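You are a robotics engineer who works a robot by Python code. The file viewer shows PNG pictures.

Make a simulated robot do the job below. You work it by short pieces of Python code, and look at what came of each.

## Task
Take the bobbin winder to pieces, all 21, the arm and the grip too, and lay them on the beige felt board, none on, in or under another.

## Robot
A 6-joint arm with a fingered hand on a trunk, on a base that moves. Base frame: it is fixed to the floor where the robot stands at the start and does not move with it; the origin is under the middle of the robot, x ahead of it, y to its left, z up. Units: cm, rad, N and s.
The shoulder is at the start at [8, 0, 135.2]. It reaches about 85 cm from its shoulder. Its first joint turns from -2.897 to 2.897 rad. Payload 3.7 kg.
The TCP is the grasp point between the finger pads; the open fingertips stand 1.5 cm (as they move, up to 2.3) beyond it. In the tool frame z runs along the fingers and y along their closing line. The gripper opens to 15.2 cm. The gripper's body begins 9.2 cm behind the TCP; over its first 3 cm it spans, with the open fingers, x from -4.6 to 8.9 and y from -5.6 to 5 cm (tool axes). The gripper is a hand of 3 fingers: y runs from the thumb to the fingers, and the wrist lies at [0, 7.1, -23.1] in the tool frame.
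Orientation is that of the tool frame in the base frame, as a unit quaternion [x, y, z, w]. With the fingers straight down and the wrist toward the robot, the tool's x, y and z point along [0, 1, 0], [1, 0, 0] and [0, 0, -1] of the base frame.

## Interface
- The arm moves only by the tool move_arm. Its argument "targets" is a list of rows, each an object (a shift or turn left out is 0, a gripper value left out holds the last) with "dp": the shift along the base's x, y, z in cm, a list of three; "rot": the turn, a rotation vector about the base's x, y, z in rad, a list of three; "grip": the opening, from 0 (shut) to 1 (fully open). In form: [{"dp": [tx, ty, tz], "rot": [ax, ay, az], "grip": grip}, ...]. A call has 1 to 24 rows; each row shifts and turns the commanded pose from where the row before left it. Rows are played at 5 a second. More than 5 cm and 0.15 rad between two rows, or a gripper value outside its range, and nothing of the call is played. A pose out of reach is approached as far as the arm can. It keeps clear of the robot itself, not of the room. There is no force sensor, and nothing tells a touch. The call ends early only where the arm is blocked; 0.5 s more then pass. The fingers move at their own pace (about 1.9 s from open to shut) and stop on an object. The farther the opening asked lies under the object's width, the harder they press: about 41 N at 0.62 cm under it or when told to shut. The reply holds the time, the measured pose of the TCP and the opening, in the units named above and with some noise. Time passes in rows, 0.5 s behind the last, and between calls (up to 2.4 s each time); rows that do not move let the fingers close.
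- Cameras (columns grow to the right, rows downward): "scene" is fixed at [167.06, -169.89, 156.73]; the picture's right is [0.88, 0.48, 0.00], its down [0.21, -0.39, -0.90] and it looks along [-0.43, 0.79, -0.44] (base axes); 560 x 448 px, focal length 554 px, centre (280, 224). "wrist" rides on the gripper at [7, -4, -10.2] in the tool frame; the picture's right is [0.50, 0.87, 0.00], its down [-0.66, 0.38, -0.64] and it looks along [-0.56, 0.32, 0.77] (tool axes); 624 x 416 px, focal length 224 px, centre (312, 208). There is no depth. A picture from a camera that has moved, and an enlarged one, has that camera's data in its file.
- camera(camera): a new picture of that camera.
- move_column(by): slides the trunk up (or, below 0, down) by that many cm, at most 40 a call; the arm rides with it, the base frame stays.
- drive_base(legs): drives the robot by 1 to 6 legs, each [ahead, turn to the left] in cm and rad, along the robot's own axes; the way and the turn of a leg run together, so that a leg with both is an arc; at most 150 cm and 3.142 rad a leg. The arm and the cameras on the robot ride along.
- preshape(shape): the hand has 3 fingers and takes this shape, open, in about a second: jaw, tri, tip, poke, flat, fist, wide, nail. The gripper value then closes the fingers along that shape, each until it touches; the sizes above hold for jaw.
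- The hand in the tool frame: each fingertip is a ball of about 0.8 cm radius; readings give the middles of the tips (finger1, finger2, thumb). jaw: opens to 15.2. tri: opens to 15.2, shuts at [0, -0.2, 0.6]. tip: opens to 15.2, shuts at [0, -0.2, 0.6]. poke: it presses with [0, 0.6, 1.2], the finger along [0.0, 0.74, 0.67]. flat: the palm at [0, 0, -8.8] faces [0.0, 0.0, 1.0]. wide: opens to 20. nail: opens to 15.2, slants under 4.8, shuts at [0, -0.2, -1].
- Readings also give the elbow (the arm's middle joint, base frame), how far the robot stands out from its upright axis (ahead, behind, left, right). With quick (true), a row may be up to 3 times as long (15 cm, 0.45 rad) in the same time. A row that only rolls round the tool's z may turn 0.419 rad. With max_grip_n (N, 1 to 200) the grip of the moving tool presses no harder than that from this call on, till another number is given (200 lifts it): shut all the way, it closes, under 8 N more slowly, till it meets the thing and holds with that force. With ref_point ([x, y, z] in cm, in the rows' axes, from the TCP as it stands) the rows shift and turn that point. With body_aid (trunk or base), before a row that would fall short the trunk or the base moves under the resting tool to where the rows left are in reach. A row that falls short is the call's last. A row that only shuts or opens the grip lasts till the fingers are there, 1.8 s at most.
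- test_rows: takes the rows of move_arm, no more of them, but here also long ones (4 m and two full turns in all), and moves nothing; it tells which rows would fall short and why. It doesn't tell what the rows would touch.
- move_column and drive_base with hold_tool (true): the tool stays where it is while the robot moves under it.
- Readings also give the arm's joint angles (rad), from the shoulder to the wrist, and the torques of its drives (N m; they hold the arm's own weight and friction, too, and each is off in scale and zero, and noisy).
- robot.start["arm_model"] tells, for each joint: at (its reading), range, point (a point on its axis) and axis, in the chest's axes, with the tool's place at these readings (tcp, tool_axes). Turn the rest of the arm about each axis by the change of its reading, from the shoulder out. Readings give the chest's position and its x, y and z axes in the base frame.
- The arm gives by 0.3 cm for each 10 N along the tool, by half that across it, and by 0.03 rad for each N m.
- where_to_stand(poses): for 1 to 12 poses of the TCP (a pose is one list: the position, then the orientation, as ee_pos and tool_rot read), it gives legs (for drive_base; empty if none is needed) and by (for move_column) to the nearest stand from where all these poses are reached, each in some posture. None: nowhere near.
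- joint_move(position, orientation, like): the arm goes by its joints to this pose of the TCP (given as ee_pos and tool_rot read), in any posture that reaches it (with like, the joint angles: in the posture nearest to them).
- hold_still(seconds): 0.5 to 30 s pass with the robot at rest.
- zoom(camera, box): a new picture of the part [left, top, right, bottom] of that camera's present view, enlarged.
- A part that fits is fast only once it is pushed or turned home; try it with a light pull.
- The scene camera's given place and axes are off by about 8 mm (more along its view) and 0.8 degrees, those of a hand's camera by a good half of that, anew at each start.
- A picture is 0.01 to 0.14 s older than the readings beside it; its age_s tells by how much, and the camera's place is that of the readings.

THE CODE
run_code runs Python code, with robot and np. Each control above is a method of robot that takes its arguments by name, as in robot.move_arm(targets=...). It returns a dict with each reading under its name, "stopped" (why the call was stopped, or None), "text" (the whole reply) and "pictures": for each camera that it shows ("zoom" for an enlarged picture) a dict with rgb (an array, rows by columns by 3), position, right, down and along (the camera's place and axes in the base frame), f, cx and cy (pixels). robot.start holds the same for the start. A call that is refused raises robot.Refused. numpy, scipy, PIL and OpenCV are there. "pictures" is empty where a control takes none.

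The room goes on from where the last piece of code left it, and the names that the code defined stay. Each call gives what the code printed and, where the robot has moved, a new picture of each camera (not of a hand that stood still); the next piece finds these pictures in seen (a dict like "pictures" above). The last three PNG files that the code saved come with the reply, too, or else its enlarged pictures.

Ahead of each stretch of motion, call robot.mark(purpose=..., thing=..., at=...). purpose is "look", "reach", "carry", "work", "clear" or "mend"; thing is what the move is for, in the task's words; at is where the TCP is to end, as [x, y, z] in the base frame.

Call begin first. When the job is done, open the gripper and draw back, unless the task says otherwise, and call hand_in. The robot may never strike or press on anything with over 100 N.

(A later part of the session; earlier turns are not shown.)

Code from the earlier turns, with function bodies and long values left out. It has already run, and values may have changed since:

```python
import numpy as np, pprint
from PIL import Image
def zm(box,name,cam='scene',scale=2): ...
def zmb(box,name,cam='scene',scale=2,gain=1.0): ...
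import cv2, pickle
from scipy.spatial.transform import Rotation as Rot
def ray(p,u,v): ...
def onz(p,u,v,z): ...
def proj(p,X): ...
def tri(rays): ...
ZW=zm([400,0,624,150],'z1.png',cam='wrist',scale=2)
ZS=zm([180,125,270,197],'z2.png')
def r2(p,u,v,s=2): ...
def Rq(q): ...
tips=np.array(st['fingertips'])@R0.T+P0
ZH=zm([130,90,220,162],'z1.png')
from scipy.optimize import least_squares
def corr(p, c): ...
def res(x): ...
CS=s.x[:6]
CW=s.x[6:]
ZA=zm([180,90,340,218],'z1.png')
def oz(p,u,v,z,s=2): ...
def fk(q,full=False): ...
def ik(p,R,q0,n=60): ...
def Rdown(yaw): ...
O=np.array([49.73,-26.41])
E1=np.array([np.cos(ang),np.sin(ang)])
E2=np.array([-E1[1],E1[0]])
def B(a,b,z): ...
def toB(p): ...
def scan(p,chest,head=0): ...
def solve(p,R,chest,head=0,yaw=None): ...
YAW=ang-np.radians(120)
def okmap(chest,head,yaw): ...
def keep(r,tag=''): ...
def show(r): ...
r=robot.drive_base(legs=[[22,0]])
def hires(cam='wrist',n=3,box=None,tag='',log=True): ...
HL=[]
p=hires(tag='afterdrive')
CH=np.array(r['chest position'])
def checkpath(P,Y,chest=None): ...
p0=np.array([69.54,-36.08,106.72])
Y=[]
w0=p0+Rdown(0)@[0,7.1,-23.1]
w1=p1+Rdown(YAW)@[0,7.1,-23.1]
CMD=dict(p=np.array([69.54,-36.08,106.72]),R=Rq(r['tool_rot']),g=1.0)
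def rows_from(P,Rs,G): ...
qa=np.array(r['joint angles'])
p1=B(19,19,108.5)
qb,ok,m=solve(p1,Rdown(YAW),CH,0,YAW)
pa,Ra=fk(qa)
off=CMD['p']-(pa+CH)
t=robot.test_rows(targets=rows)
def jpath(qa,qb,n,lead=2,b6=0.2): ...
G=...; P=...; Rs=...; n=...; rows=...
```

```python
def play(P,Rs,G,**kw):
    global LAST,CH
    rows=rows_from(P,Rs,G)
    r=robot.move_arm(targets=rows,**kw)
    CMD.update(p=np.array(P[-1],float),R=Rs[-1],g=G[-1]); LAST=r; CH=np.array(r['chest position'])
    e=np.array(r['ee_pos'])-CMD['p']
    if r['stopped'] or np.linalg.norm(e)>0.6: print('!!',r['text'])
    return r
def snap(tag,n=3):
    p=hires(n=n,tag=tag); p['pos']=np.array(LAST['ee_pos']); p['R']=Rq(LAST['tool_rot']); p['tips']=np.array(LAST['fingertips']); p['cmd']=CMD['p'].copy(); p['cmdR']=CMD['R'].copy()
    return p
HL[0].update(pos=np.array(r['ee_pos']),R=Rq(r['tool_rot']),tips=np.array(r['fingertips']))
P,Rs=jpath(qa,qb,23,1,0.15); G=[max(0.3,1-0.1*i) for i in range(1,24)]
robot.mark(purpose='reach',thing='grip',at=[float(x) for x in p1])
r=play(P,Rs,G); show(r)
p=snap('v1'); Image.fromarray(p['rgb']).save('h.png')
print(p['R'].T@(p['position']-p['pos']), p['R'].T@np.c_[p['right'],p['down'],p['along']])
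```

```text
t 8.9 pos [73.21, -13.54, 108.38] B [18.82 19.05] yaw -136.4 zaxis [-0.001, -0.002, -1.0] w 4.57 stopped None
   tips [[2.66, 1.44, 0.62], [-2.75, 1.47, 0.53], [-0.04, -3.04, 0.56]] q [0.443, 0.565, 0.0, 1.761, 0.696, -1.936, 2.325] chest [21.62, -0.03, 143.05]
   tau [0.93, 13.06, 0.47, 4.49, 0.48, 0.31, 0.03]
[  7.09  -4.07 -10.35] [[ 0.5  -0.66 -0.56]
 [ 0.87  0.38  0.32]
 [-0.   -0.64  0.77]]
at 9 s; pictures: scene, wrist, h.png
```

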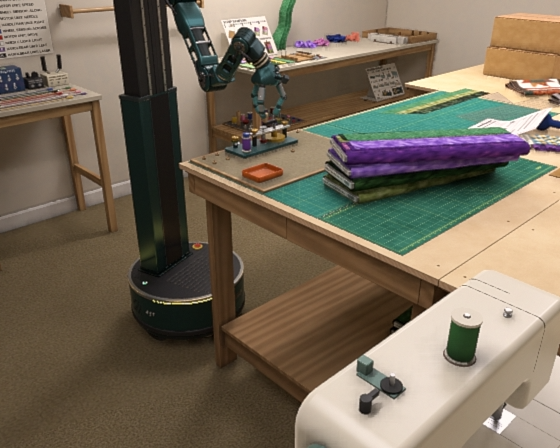

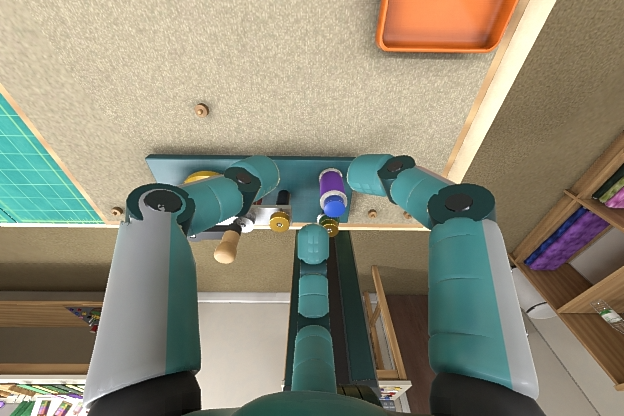

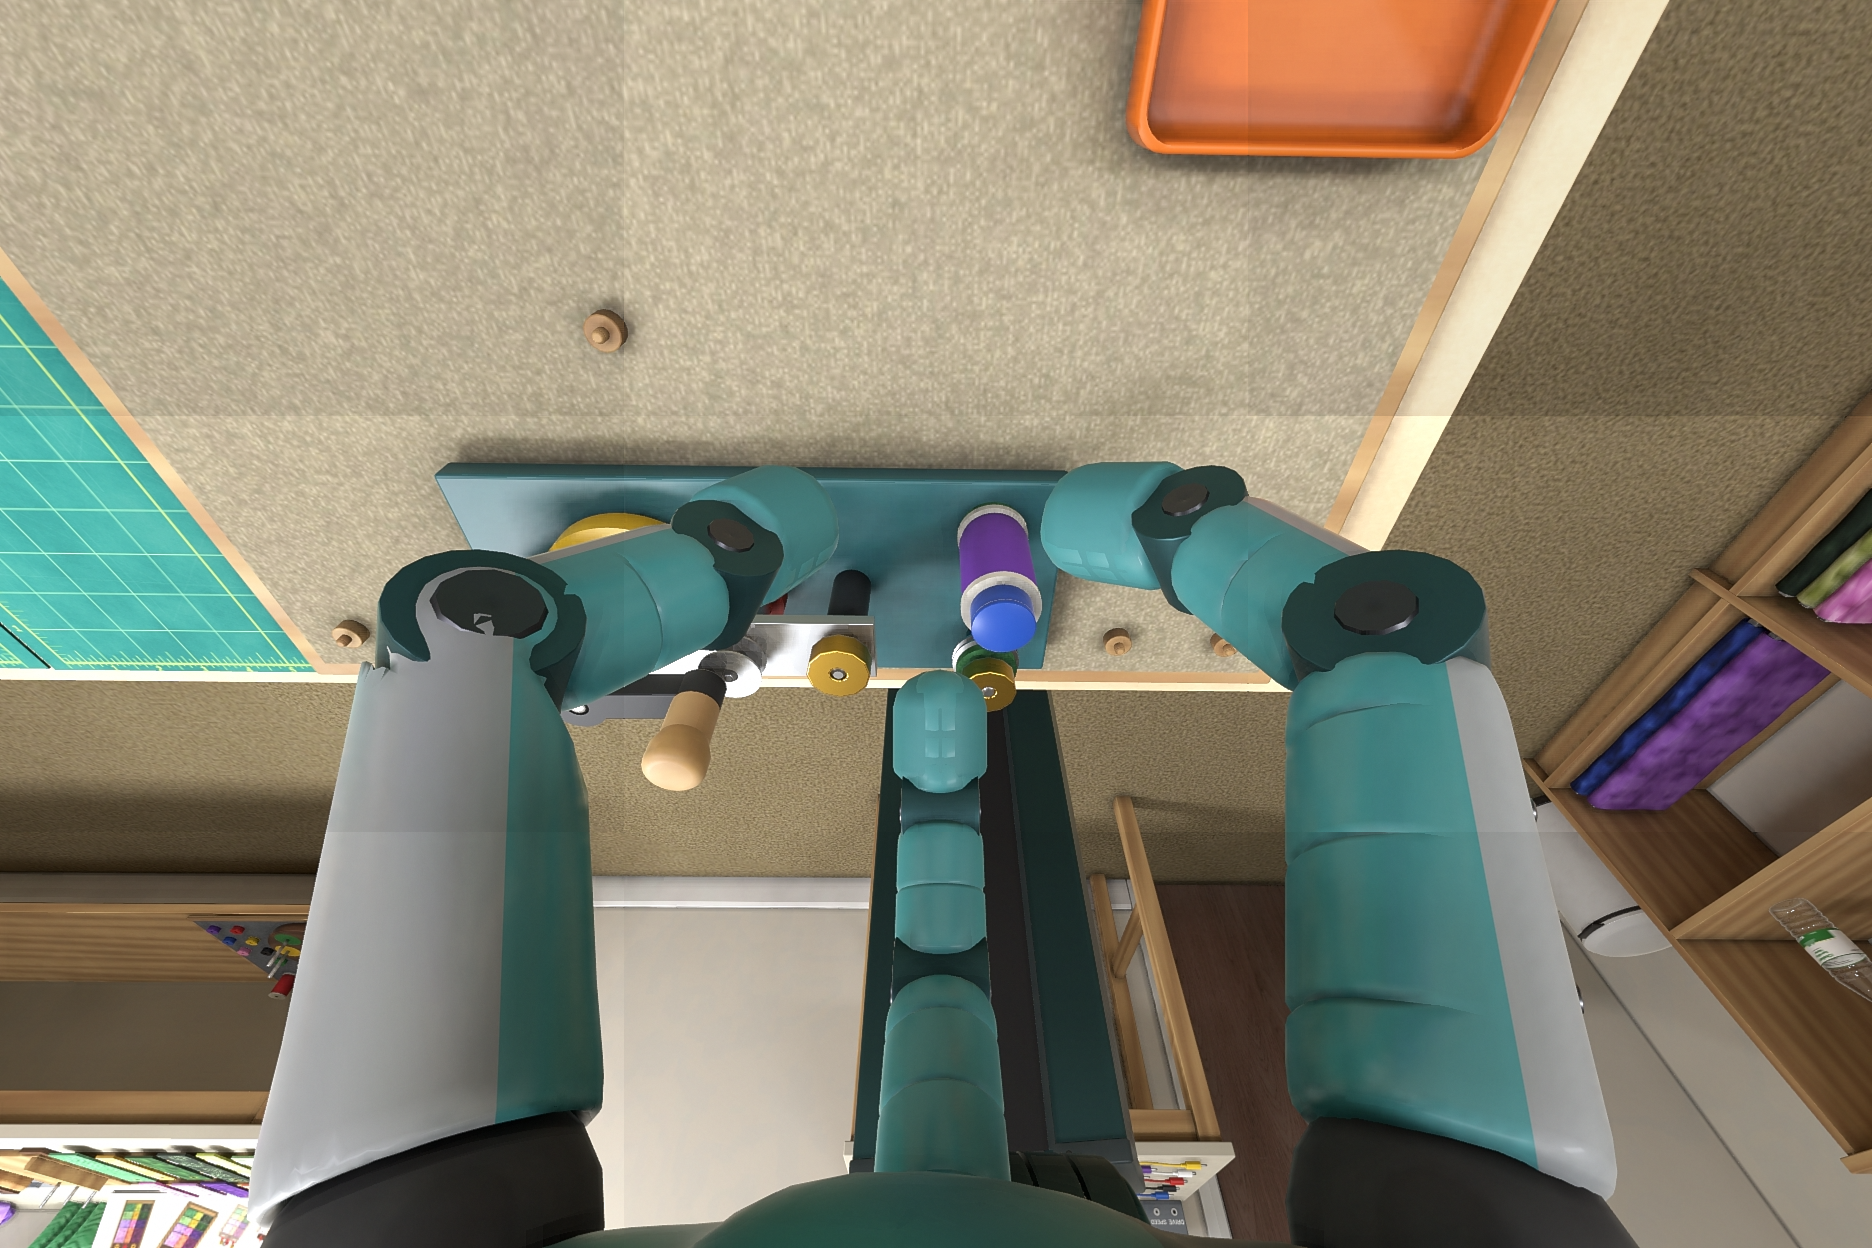

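```python
ZH2=zm([232,68,302,124],'z1.png'); TIPS2=np.array(r['fingertips'])@Rq(r['tool_rot']).T+np.array(r['ee_pos'])
print(proj(corr(ZH2,CS),TIPS2)*2)
ZN=zm([200,180,356,284],'z2.png',cam='wrist')
```

```text
[[519.21 763.49]
 [461.95 692.79]
 [700.13 714.13]]
at 9 s; pictures: z1.png, z2.png
```

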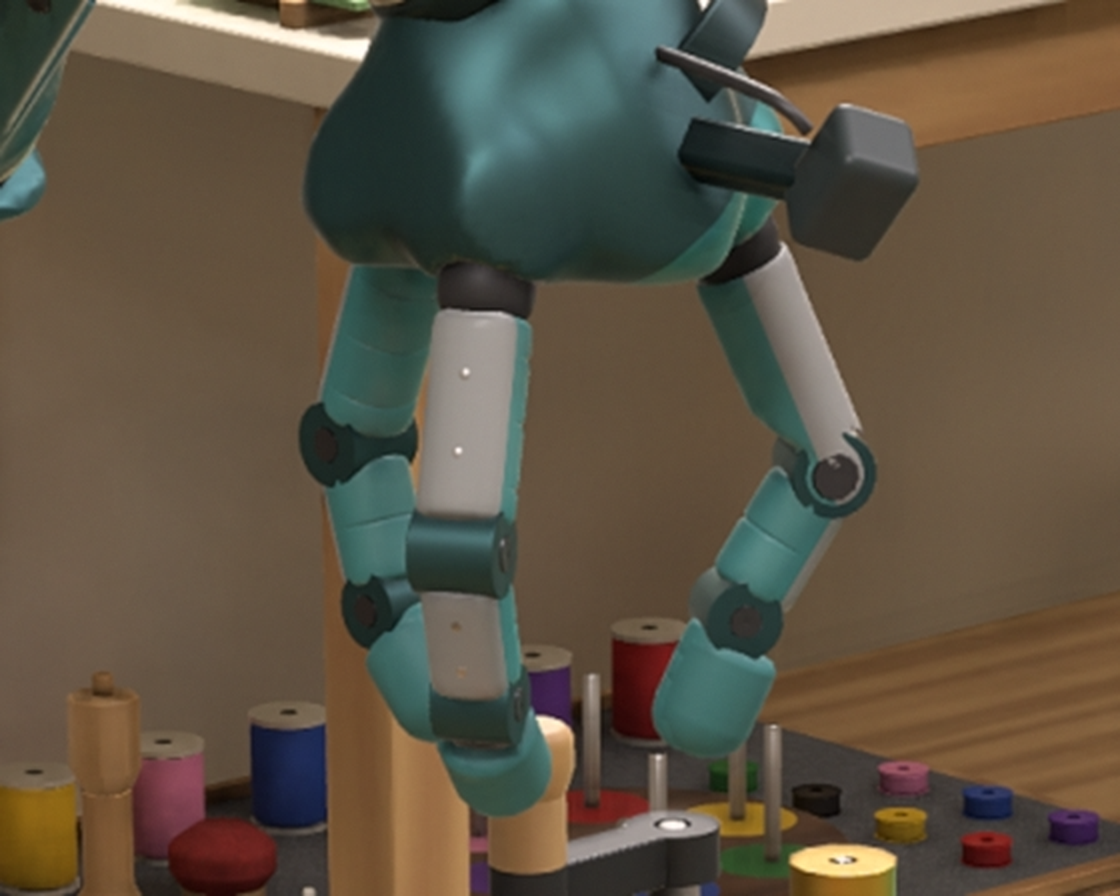

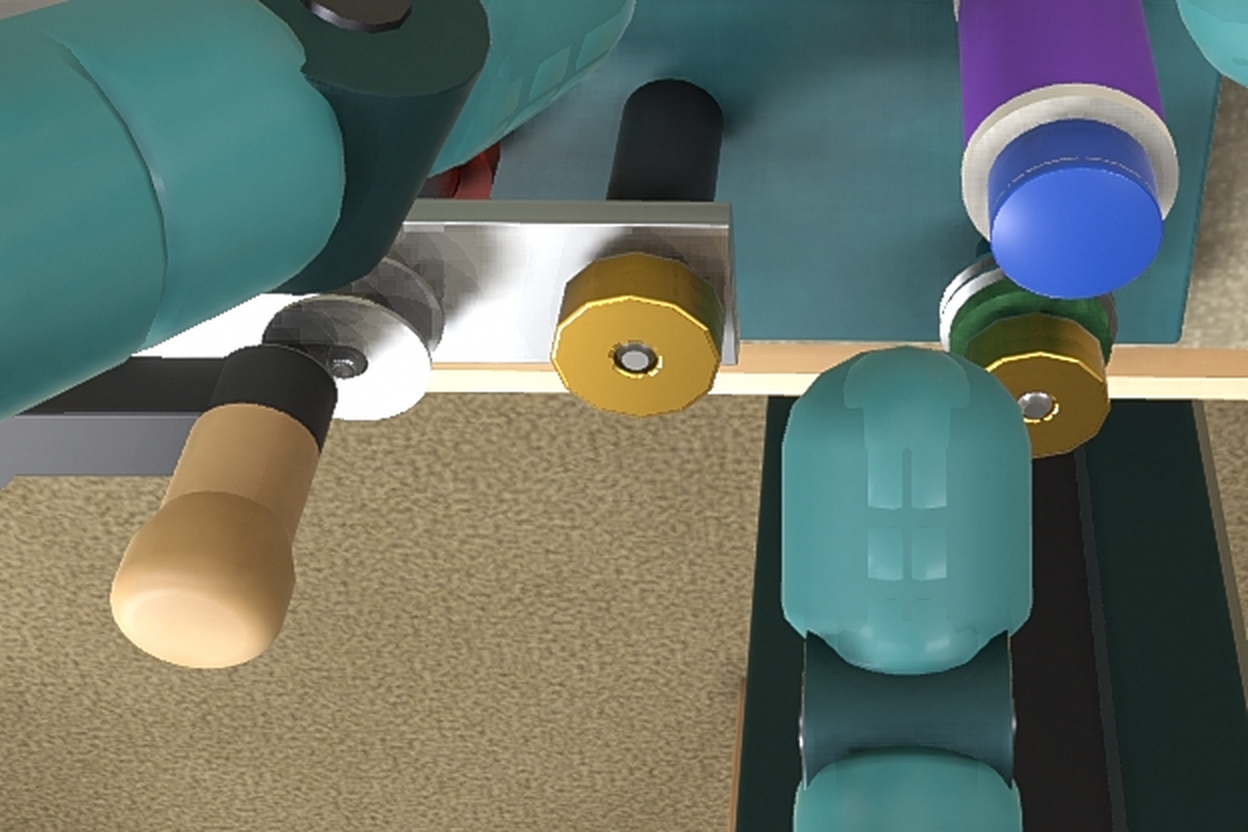

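```python
def yawof(R): return np.arctan2(R[1,1],R[0,1])
def line(target,yaw=None,g=None,step=3.0,n=None,ease=True):
    p0=CMD['p'];y0=yawof(CMD['R']);g0=CMD['g']
    y1=y0 if yaw is None else yaw; g1=g0 if g is None else g
    target=np.array(target,float)
    if n is None: n=int(max(1,np.ceil(np.linalg.norm(target-p0)/step),np.ceil(abs(y1-y0)/0.11)))
    P=[];Rs=[];G=[]
    for i in range(1,n+1):
        s=i/n
        if ease and n>2: s=0.5*s+0.5*(3*s*s-2*s**3)
        P.append(p0+(target-p0)*s);Rs.append(Rdown(y0+(y1-y0)*s));G.append(g1)
    return P,Rs,G
def mark(purpose,thing,at): robot.mark(purpose=purpose,thing=thing,at=[round(float(x),2) for x in at])
t=B(15,29,107.5)
print(checkpath([t,B(7.5,29,107.5),B(7.5,29,104)],[YAW]*3))
mark('reach','grip',t)
r=play(*line(t,YAW)); show(r)
p=snap('v2'); Image.fromarray(p['rgb']).save('h.png')
```

```text
[np.float64(0.12), np.float64(0.02), np.float64(0.13)]
t 10.2 pos [72.29, -2.68, 107.61] B [14.83 29.19] yaw -136.4 zaxis [-0.002, -0.006, -1.0] w 4.57 stopped None
   tips [[2.66, 1.44, 0.62], [-2.75, 1.47, 0.53], [-0.04, -3.04, 0.56]] q [0.195, 0.449, 0.0, 1.948, 0.581, -1.888, 2.515] chest [21.65, 0.06, 143.1]
   tau [1.24, 10.62, 0.29, 4.63, 0.42, 0.46, 0.07]
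at 10 s; pictures: scene, wrist, h.png
```

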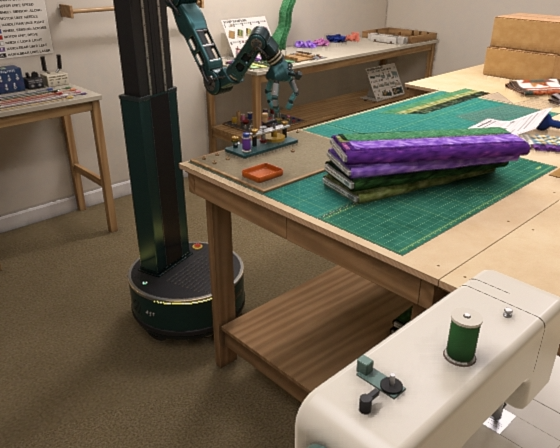

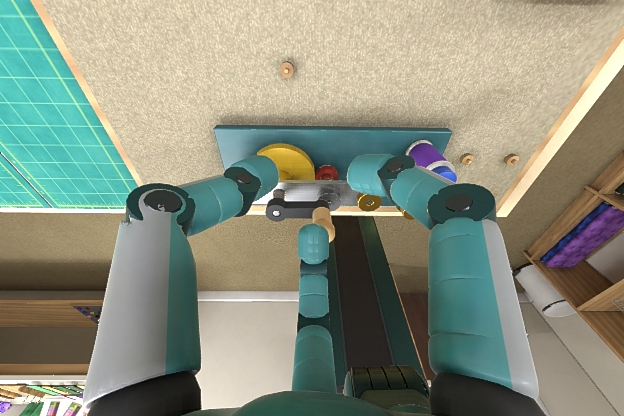

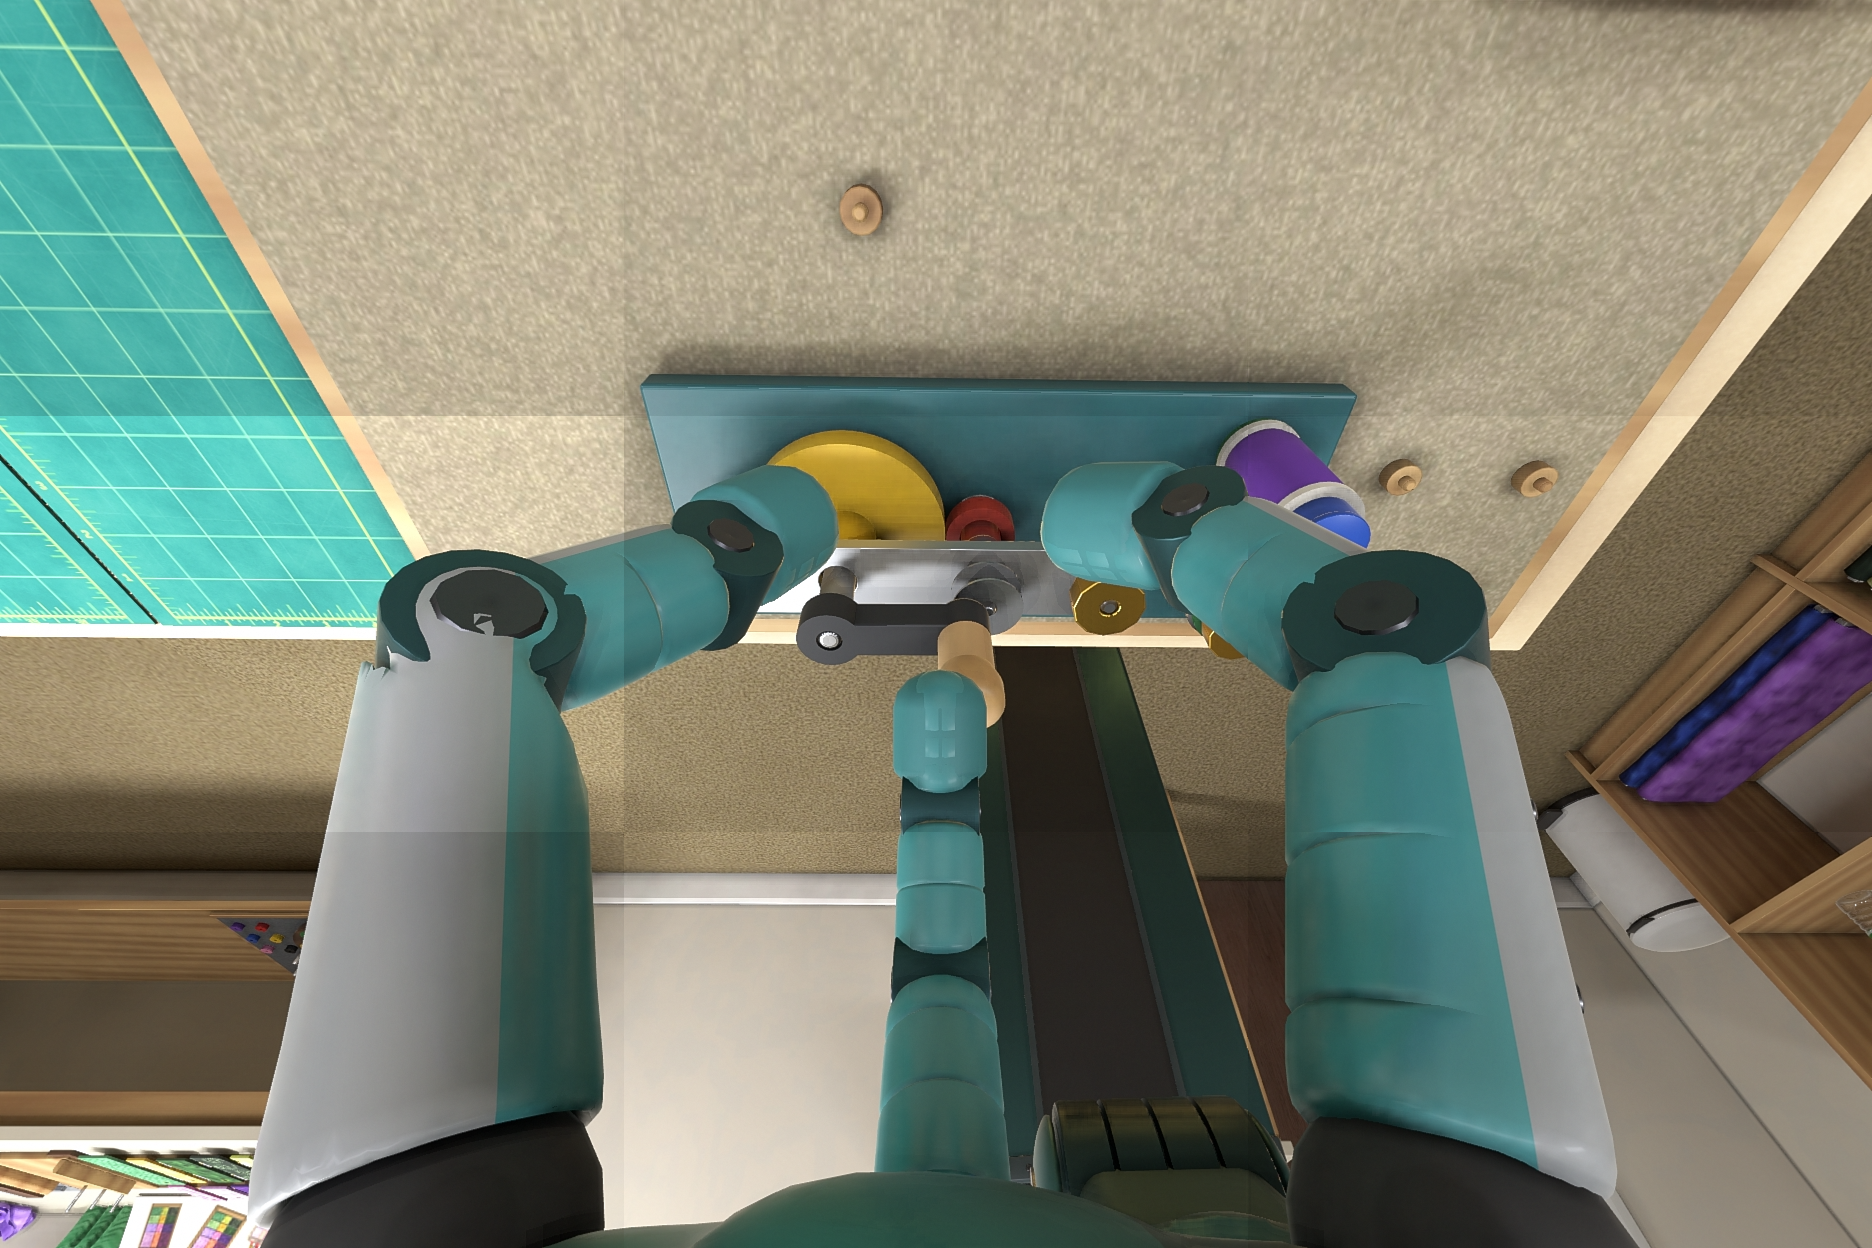

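```python
def rectify(p,z,lo=(-2,-2),hi=(40,55),s=20):
    a=np.arange(lo[0],hi[0],1/s);b=np.arange(lo[1],hi[1],1/s)
    A,Bb=np.meshgrid(a,b,indexing='ij')
    X=np.stack([O[0]+A*E1[0]+Bb*E2[0],O[1]+A*E1[1]+Bb*E2[1],np.full_like(A,z)],-1)
    D=X-p['position']; zz=D@p['along']
    u=p['cx']+p['f']*(D@p['right'])/zz; v=p['cy']+p['f']*(D@p['down'])/zz
    u[zz<1]=-10
    im=cv2.remap(p['rgb'],(u-0.5).astype(np.float32),(v-0.5).astype(np.float32),cv2.INTER_LINEAR)
    return im,u,v
ims=[rectify(corr(p,CW),91.2)[0] for p in [ZW]+HL]
Image.fromarray(np.vstack([np.hstack(ims[:2]),np.hstack(ims[2:4])])).resize((1710,1260)).save('h.png')
```

```text
at 10 s; pictures: h.png
```

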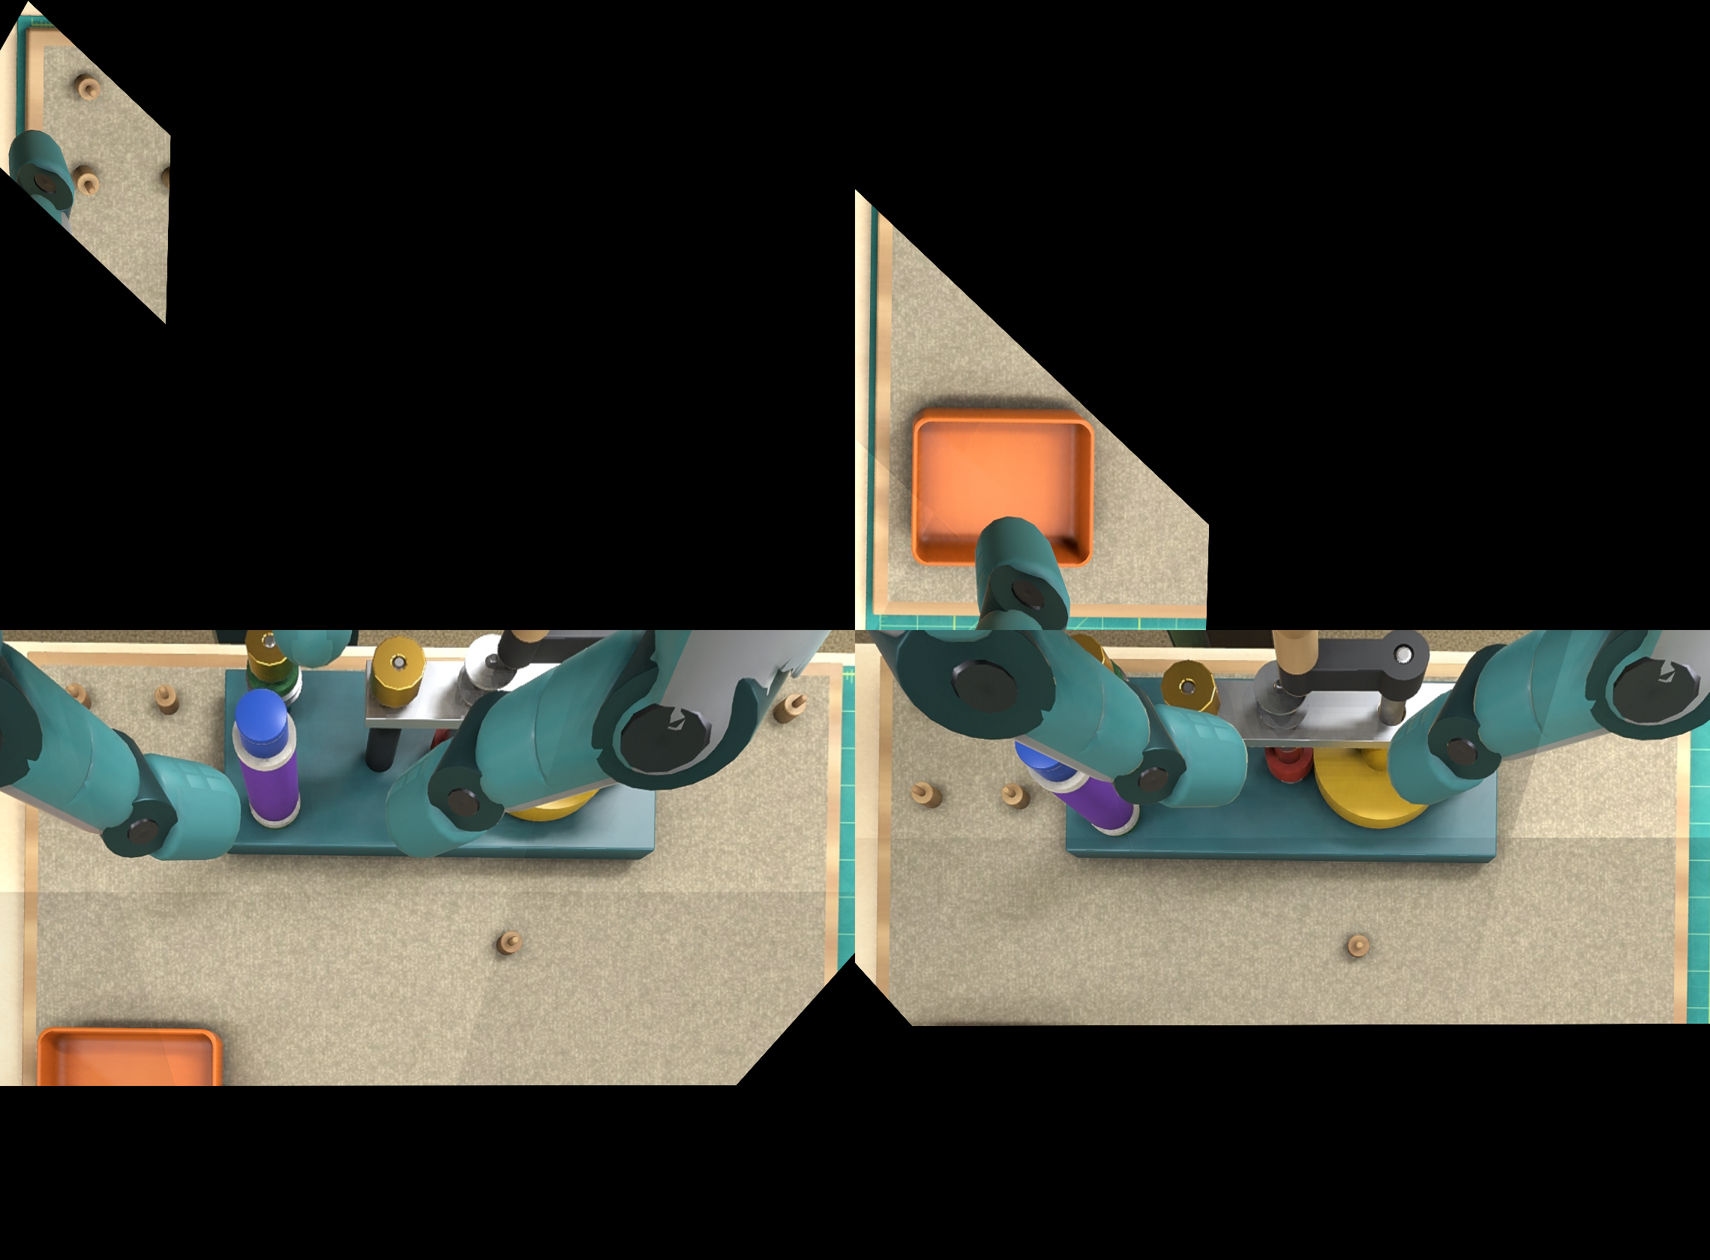

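```python
def hp(im):
    g=cv2.cvtColor(im,cv2.COLOR_RGB2GRAY).astype(np.float32)
    h=cv2.GaussianBlur(g,(0,0),0.9)-cv2.GaussianBlur(g,(0,0),4)
    hsv=cv2.cvtColor(cv2.GaussianBlur(im,(0,0),2),cv2.COLOR_RGB2HSV)
    m=((hsv[...,0]>12)&(hsv[...,0]<35)&(hsv[...,1]>20)&(hsv[...,1]<72)&(hsv[...,2]>100)).astype(np.uint8)
    m=cv2.erode(m,np.ones((9,9),np.uint8))
    return h,m
def matchpair(pa,pb,z,cw,half=20,srch=30,step=30,thr=0.5):
    ia,ua,va=rectify(corr(pa,cw),z); ib,ub,vb=rectify(corr(pb,cw),z)
    ha,ma=hp(ia);hb,mb=hp(ib); out=[]
    for i in range(half+srch,ia.shape[0]-half-srch,step):
        for j in range(half+srch,ia.shape[1]-half-srch,step):
            if ma[i-half:i+half+1,j-half:j+half+1].mean()<0.97 or mb[i-half:i+half+1,j-half:j+half+1].mean()<0.7: continue
            c=cv2.matchTemplate(hb[i-half-srch:i+half+srch+1,j-half-srch:j+half+srch+1],ha[i-half:i+half+1,j-half:j+half+1],cv2.TM_CCOEFF_NORMED)
            k,l=np.unravel_index(c.argmax(),c.shape)
            if c[k,l]<thr or k in(0,2*srch) or l in(0,2*srch): continue
            dk=0.5*(c[k-1,l]-c[k+1,l])/(c[k-1,l]-2*c[k,l]+c[k+1,l]); dl=0.5*(c[k,l-1]-c[k,l+1])/(c[k,l-1]-2*c[k,l]+c[k,l+1])
            ii,jj=i+k-srch+dk,j+l-srch+dl
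            f=lambda M: float(cv2.getRectSubPix(M.astype(np.float32),(1,1),(jj,ii))[0,0])
            out.append([ua[i,j],va[i,j],f(ub),f(vb),c[k,l],(ii-i)/20,(jj-j)/20])
    return np.array(out)
VW=[ZW]+HL
MT={}
for a in range(len(VW)):
    for b in range(a+1,len(VW)):
        m=matchpair(VW[a],VW[b],91.2,CW,step=20 if a<2 else 40)
        print(a,b,len(m), m[:,4:].mean(0) if len(m) else '', m[:,4:].std(0) if len(m) else '')
        if len(m)>2: MT[a,b]=m
```

```text
0 1 0  
0 2 1 [ 0.9  -0.77 -0.28] [0. 0. 0.]
0 3 25 [ 0.93 -0.53 -0.45] [0.09 0.03 0.01]
1 2 23 [ 0.93 -0.33  0.04] [0.06 0.   0.  ]
1 3 22 [ 0.97 -0.16 -0.15] [0.07 0.01 0.  ]
2 3 126 [ 0.94  0.16 -0.26] [0.04 0.02 0.06]
at 10 s; pictures: none, as the robot has not moved
```

```python
def bundle(VW,MT,cw0,z0,extra=None,nextra=0,x0e=None):
    n=len(VW)
    def cams(x): return [corr(corr(p,x[:6]),x[7+6*i:13+6*i]) for i,p in enumerate(VW)]
    def onzv(p,u,v,z):
        d=p['along'][None]+np.outer((u-p['cx'])/p['f'],p['right'])+np.outer((v-p['cy'])/p['f'],p['down'])
        return p['position']+d*((z-p['position'][2])/d[:,2])[:,None]
    def res(x):
        C=cams(x); r=[x[:3]/0.3,x[3:6]/0.006]
        for i in range(n): r+=[x[7+6*i:10+6*i]/0.04,x[10+6*i:13+6*i]/0.0015]
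        for (a,b),m in MT.items():
            d=(onzv(C[a],m[:,0],m[:,1],x[6])-onzv(C[b],m[:,2],m[:,3],x[6]))[:,:2]
            r.append(d.ravel()/0.015)
        if extra: r.append(extra(C,x[7+6*n:],x))
        return np.concatenate(r)
    x0=np.r_[cw0,z0,np.zeros(6*n),x0e if x0e is not None else []]
    s=least_squares(res,x0,loss='soft_l1',f_scale=2,x_scale='jac')
    cov=np.linalg.inv(s.jac.T@s.jac)
    return s,cams(s.x),np.sqrt(np.diag(cov))
s,C,sd=bundle(VW,MT,CW,91.2)
print(s.x[:7]*[1,1,1,57.3,57.3,57.3,1],sd[:7]*[1,1,1,57.3,57.3,57.3,1],np.sqrt(np.mean(s.fun**2)))
print(s.x[7:].reshape(-1,6)*[1,1,1,57.3,57.3,57.3])
def crop(p,u,v,w=60,sc=5):
    im=Image.fromarray(p['rgb']).crop((u-w,v-w,u+w,v+w)).resize((2*w*sc,2*w*sc),Image.BICUBIC); return np.array(im)
```

```text
[ 0.13 -0.02 -0.02  0.12 -0.14  0.08 91.75] [0.06 0.2  0.23 0.08 0.12 0.13 0.31] 0.18165144207318187
[[-0.    0.02  0.   -0.03 -0.03  0.03]
 [ 0.   -0.02  0.    0.04  0.01 -0.02]
 [ 0.03 -0.02  0.03  0.07  0.04 -0.01]
 [-0.02  0.02 -0.04 -0.07 -0.03  0.  ]]
at 10 s; pictures: none, as the robot has not moved
```

```python
from PIL import ImageDraw
def sheet(items,name,w=30,sc=6,cols=5):
    tiles=[]
    for p,u,v,lab in items:
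        u0,v0=int(round(u)),int(round(v))
        im=Image.fromarray(crop(p,u0,v0,w,sc)); d=ImageDraw.Draw(im)
        x,y=(u-u0+w)*sc,(v-v0+w)*sc
        for a,b in[((x-14,y),(x-4,y)),((x+4,y),(x+14,y)),((x,y-14),(x,y-4)),((x,y+4),(x,y+14))]: d.line([a,b],fill=(255,0,0))
        d.text((3,3),'%s %.1f %.1f'%(lab,u,v),fill=(255,0,255)); tiles.append(np.array(im))
    while len(tiles)%cols: tiles.append(np.zeros_like(tiles[0]))
    Image.fromarray(np.vstack([np.hstack(tiles[i:i+cols]) for i in range(0,len(tiles),cols)])).save(name)
v1,v2=HL[1],HL[2]
sheet([(v1,600,336,'E'),(v1,341,637,'F'),(v1,838,675,'n1'),(v1,989,692,'tn'),(v1,578,709,'sh'),(v1,436,477,'b3'),(v1,729,677,'sp'),(v1,1118,647,'C'),(v1,1042,667,'b1'),(v1,1004,625,'cap'),
       (v2,859,212,'E'),(v2,1109,607,'n1'),(v2,827,640,'sh'),(v2,641,386,'b3'),(v2,1357,396,'b2'),(v2,1405,483,'D'),(v2,1544,485,'B'),(v2,989,608,'sp')],'h.png')
SZ1=zm([222,120,272,160],'z1.png'); SZ2=zm([252,105,302,145],'z2.png')
```

```text
at 10 s; pictures: h.png, z1.png, z2.png
```

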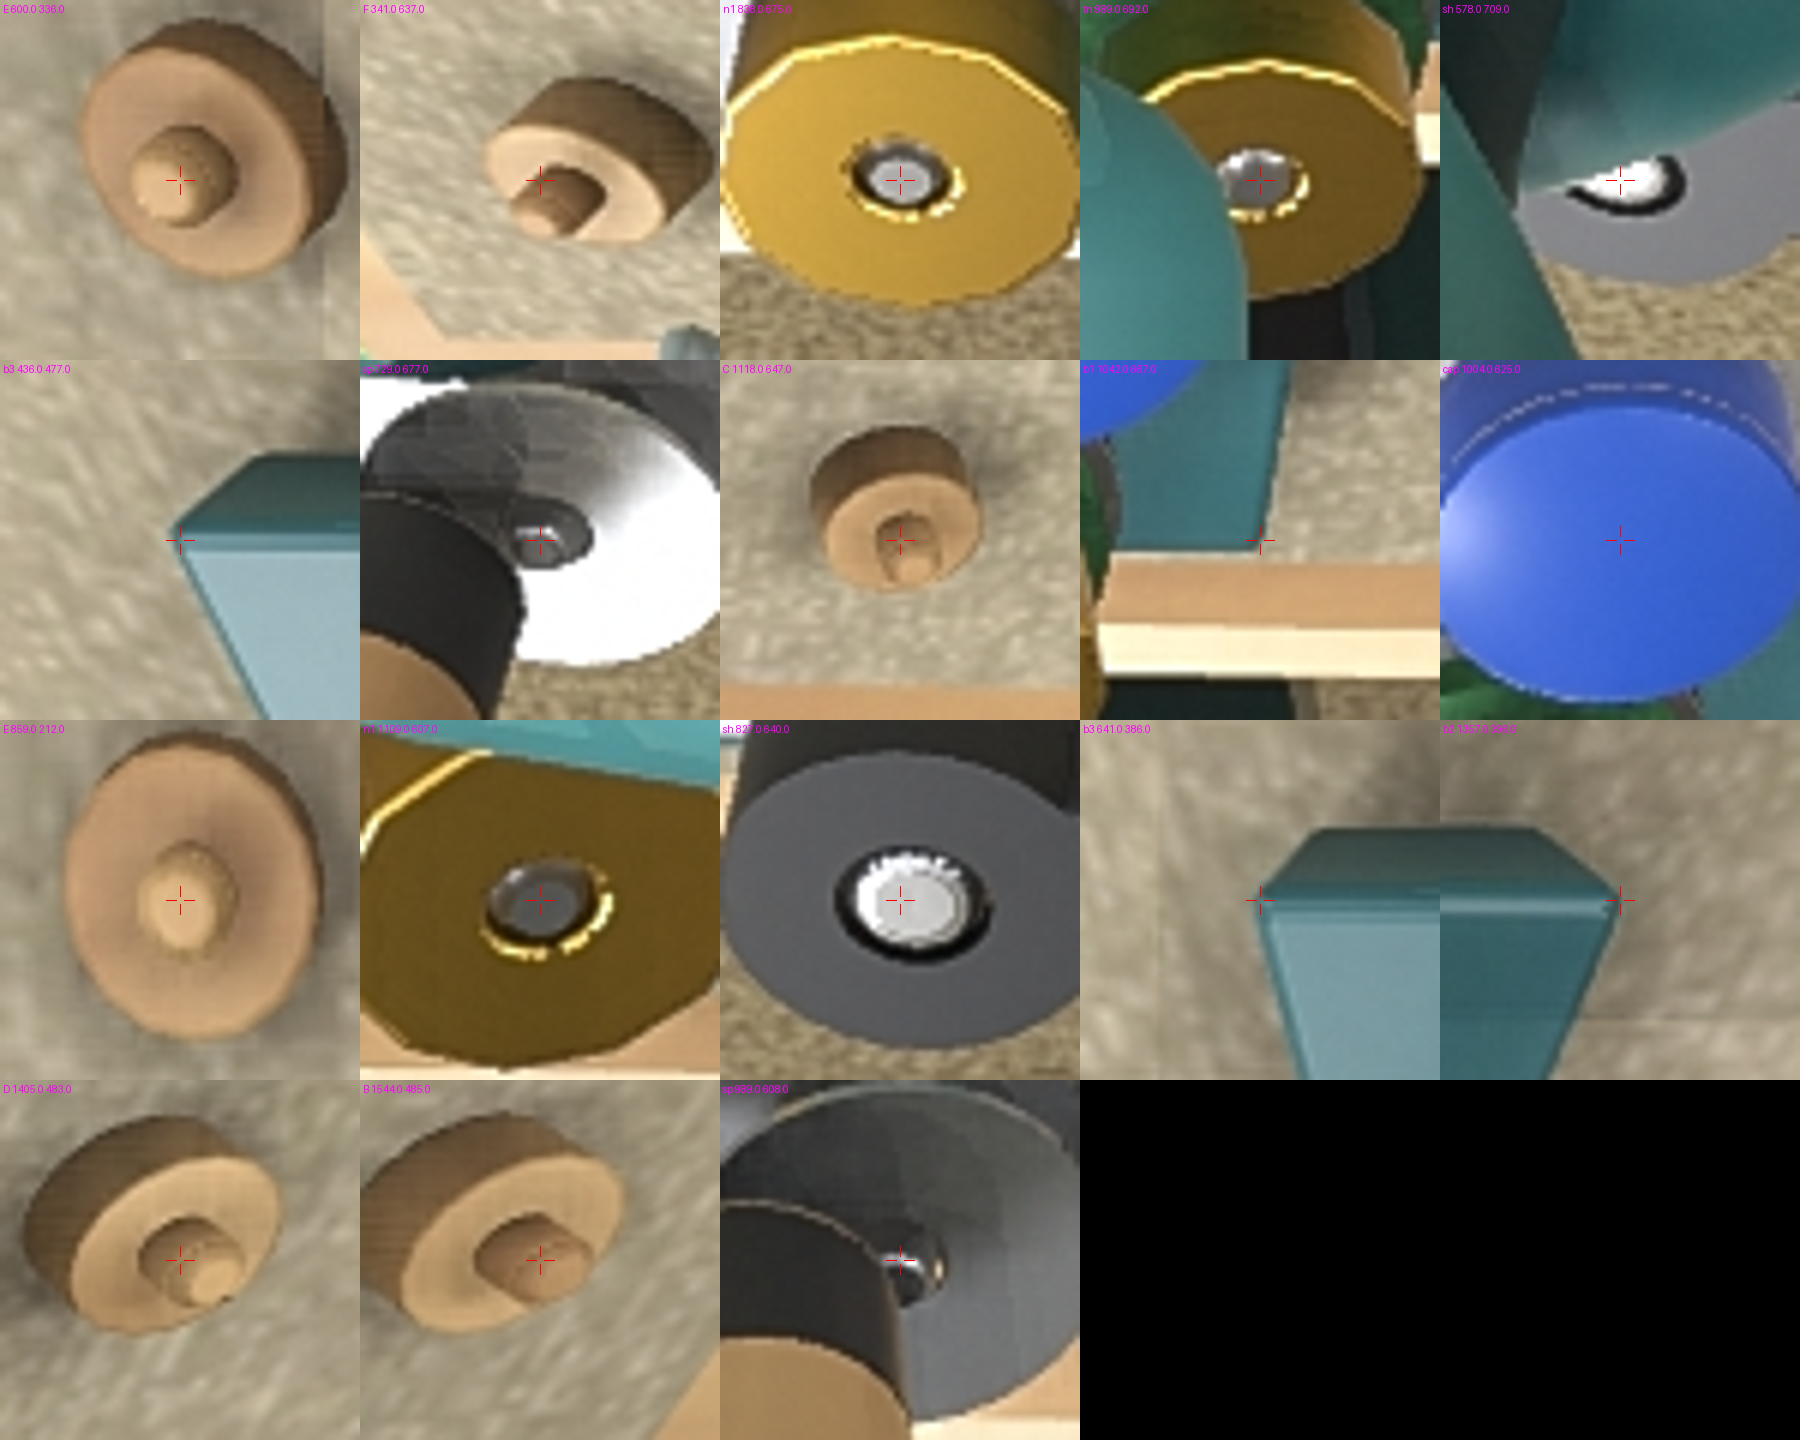

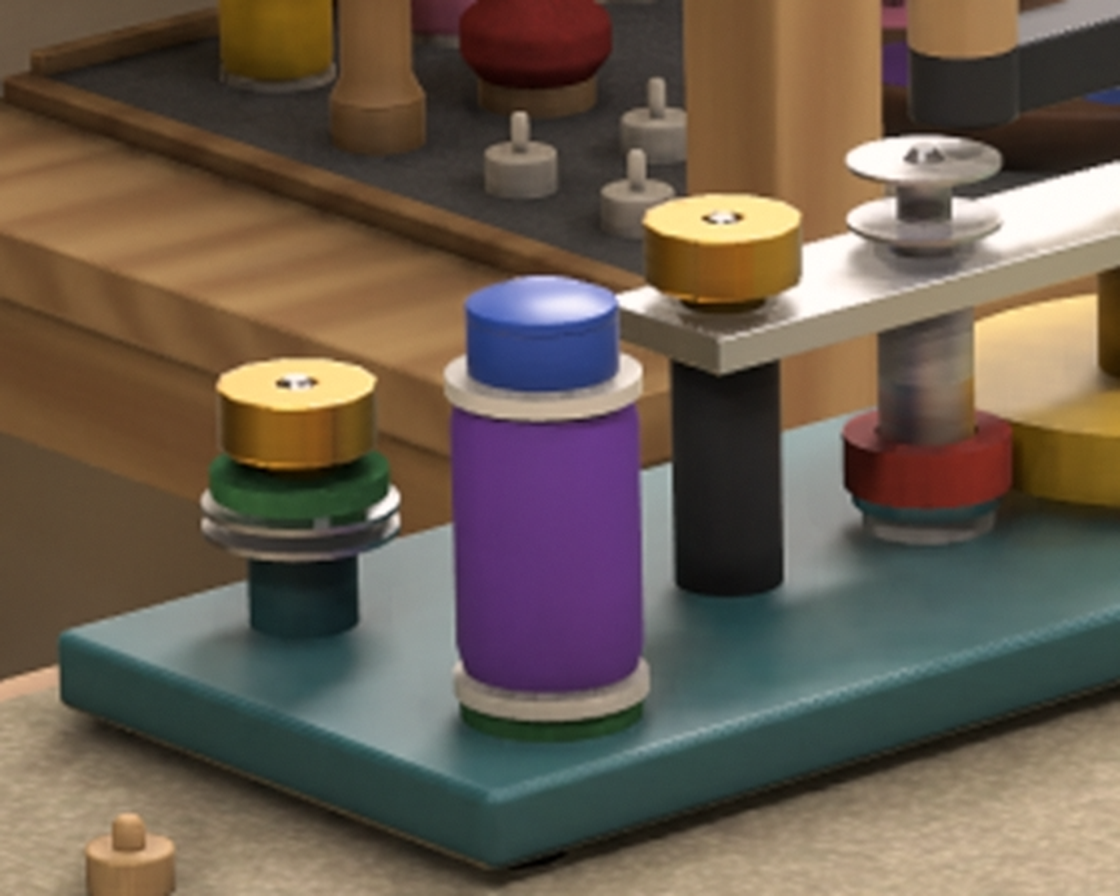

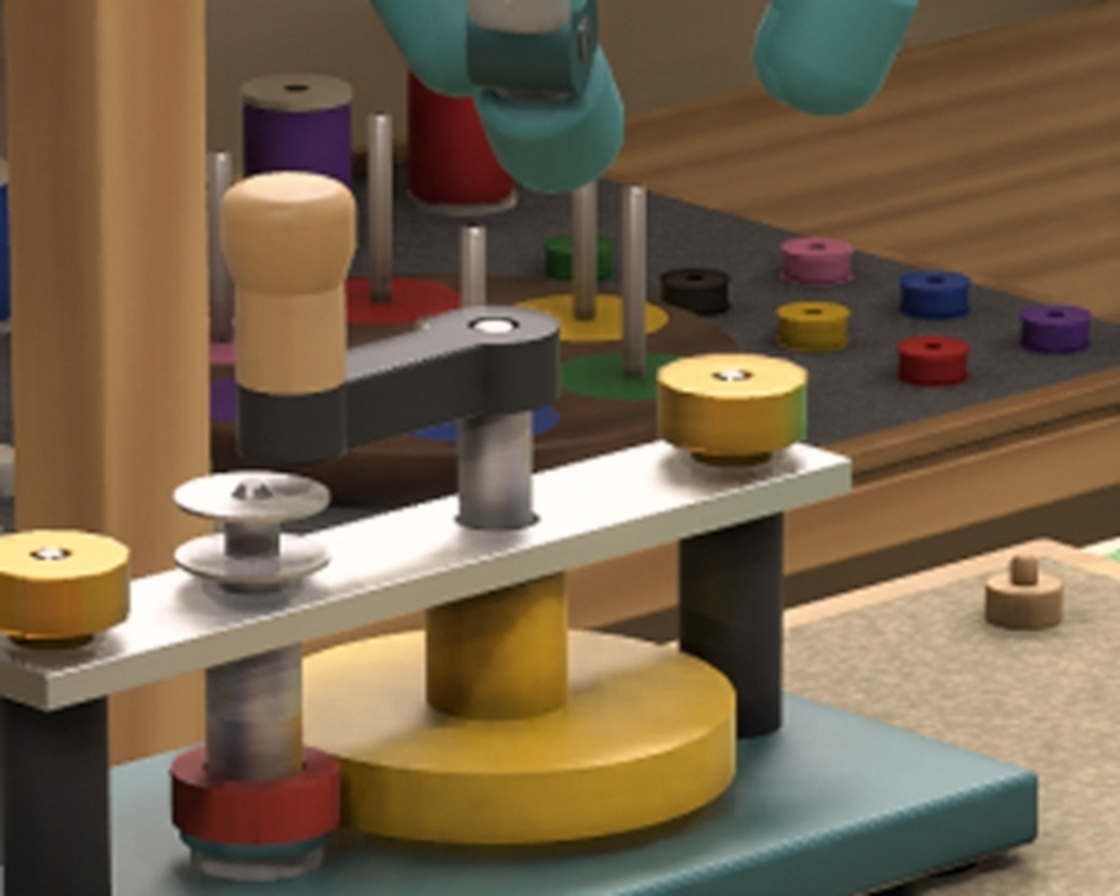

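```python
TIPS3=np.array(LAST['fingertips'])@Rq(LAST['tool_rot']).T+np.array(LAST['ee_pos'])
SV=dict(ZS=ZS,ZA=ZA,SZ1=SZ1,SZ2=SZ2)
FE={ # wrist view index or scene key
 'E':[(2,598,338),(3,859,215),('ZA',789,412)],
 'F':[(2,339.5,643),('SZ2',1024,560)],
 'n1':[(2,838,675),(3,1109,607),('SZ1',721,216),('SZ2',50,552)],
 'tn':[(2,988.5,692),('SZ1',296,381)],
 'sh':[(2,579,709),(3,829,641),('SZ2',493,325)],
 'b3':[(2,436,477.5),(3,641.5,387),('SZ2',1036,775)],
 'b2':[(3,1356,397),('SZ1',497,795)],
 'b1':[(2,1042,668),('SZ1',62,635)],
 'sp':[(2,728.5,678.5),(3,989,610),('SZ1',924,149),('SZ2',252,485)],
 'C':[(2,1120,651.5),('SZ1',127,817),('ZS',463,343)],
 'D':[(3,1411,487),('ZS',594,393)],
 'B':[(3,1549.5,488.5),(0,371,311),('ZS',429,441)],
 'A':[(0,311,88),('ZS',299,389)],
}
FE['C'].pop(1)
FN=list(FE)
def obsray(o,C,cs):
    return ray(C[o[0]],o[1],o[2]) if isinstance(o[0],int) else r2(corr(SV[o[0]],cs),o[1],o[2])
X0=np.array([tri([obsray(o,C,CS) for o in FE[k]])[0] for k in FN])
def extra(C,e,x):
    cs=e[:6];X=e[6:].reshape(-1,3)
    r=[cs[:3]/np.array([.6,.6,1.0]),cs[3:]/0.01]
    r.append(((proj(corr(ZH,cs),tips)*2-np.array([[750,662],[392,820],[205,662]]))/5).ravel())
    r.append(((proj(corr(SZ2,cs),TIPS3[[0,2]])*2-np.array([[558,138],[822,62]]))/np.array([10,6])).ravel())
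    r.append(((proj(corr(ZH2,cs),TIPS2[[0,2]])*2-np.array([[505,773],[703,717]]))/np.array([8,5])).ravel())
    Sc={k:corr(v,cs) for k,v in SV.items()}
    for k,Xk in zip(FN,X):
        for o in FE[k]:
            if isinstance(o[0],int): r.append((proj(C[o[0]],Xk)-o[1:])/1.0)
            else: r.append((proj(Sc[o[0]],Xk)*2-o[1:])/(2.0))
    return np.concatenate(r)
s,C,sd=bundle(VW,MT,s.x[:6],91.7,extra,x0e=np.r_[CS,X0.ravel()])
n=len(VW);CW=s.x[:6];ZF=s.x[6];CS=s.x[7+6*n:13+6*n];XF=dict(zip(FN,s.x[13+6*n:].reshape(-1,3)))
print(s.x[:7]*[1,1,1,57.3,57.3,57.3,1],sd[:7]*[1,1,1,57.3,57.3,57.3,1]); print(CS*[1,1,1,57.3,57.3,57.3])
print(extra(C,s.x[7+6*n:],s.x))
for k in FN: print(k,XF[k],toB(XF[k]))
```

```text
[ 0.11 -0.08  0.14  0.14 -0.03 -0.07 91.56] [0.05 0.06 0.06 0.08 0.1  0.11 0.07]
[-0.92  0.02 -0.26 -0.17 -0.27 -0.35]
[-1.54  0.03 -0.26 -0.3  -0.47 -0.61 -1.32  1.13  0.64  0.73  0.5   1.14  2.38 -2.2  -0.59  0.07  1.26 -0.83 -1.04  0.51 -0.07  0.3   0.1  -0.16  0.24  0.23
  0.75  0.27  0.68 -0.2   0.13  0.03  0.49  1.39  0.73  0.38  0.23  0.38  0.22  0.5   0.27  0.25 -1.39 -1.16  0.55  0.71 -0.63  0.14 -0.59 -0.77 -0.06  0.31
 -0.75  0.1  -0.43 -0.83 -0.61 -0.42 -0.14 -0.31 -0.15 -0.14  0.66 -0.68 -0.18  0.86  0.23 -0.02  0.23 -0.02 -0.03 -0.06 -0.05 -0.05 -0.16 -0.36 -0.39 -0.36
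 -1.77 -0.02  0.09  1.06 -0.84 -0.44 -0.07 -0.01  0.18 -0.15]
E [77.08 -1.78 92.66] [19.16 31.42]
F [67.78 19.81 92.69] [ 4.07 49.45]
n1 [64.06 -6.89 99.18] [ 8.15 22.8 ]
tn [ 59.27 -12.08  97.11] [ 5.04 16.46]
sh [ 66.9    2.33 101.05] [ 8.23 32.46]
b3 [74.24  7.81 93.05] [13.69 39.81]
b2 [ 66.4  -17.54  93.1 ] [13.44 13.27]
b1 [ 56.18 -14.45  93.07] [ 2.76 13.31]
sp [65.39 -2.81 99.45] [ 8.25 27.09]
C [ 55.74 -18.54  92.63] [3.51 9.26]
D [ 61.43 -20.34  92.7 ] [9.47 9.16]
B [ 59.7  -25.85  92.7 ] [9.4  3.39]
A [ 54.04 -24.01  92.63] [3.45 3.53]
at 10 s; pictures: none, as the robot has not moved
```

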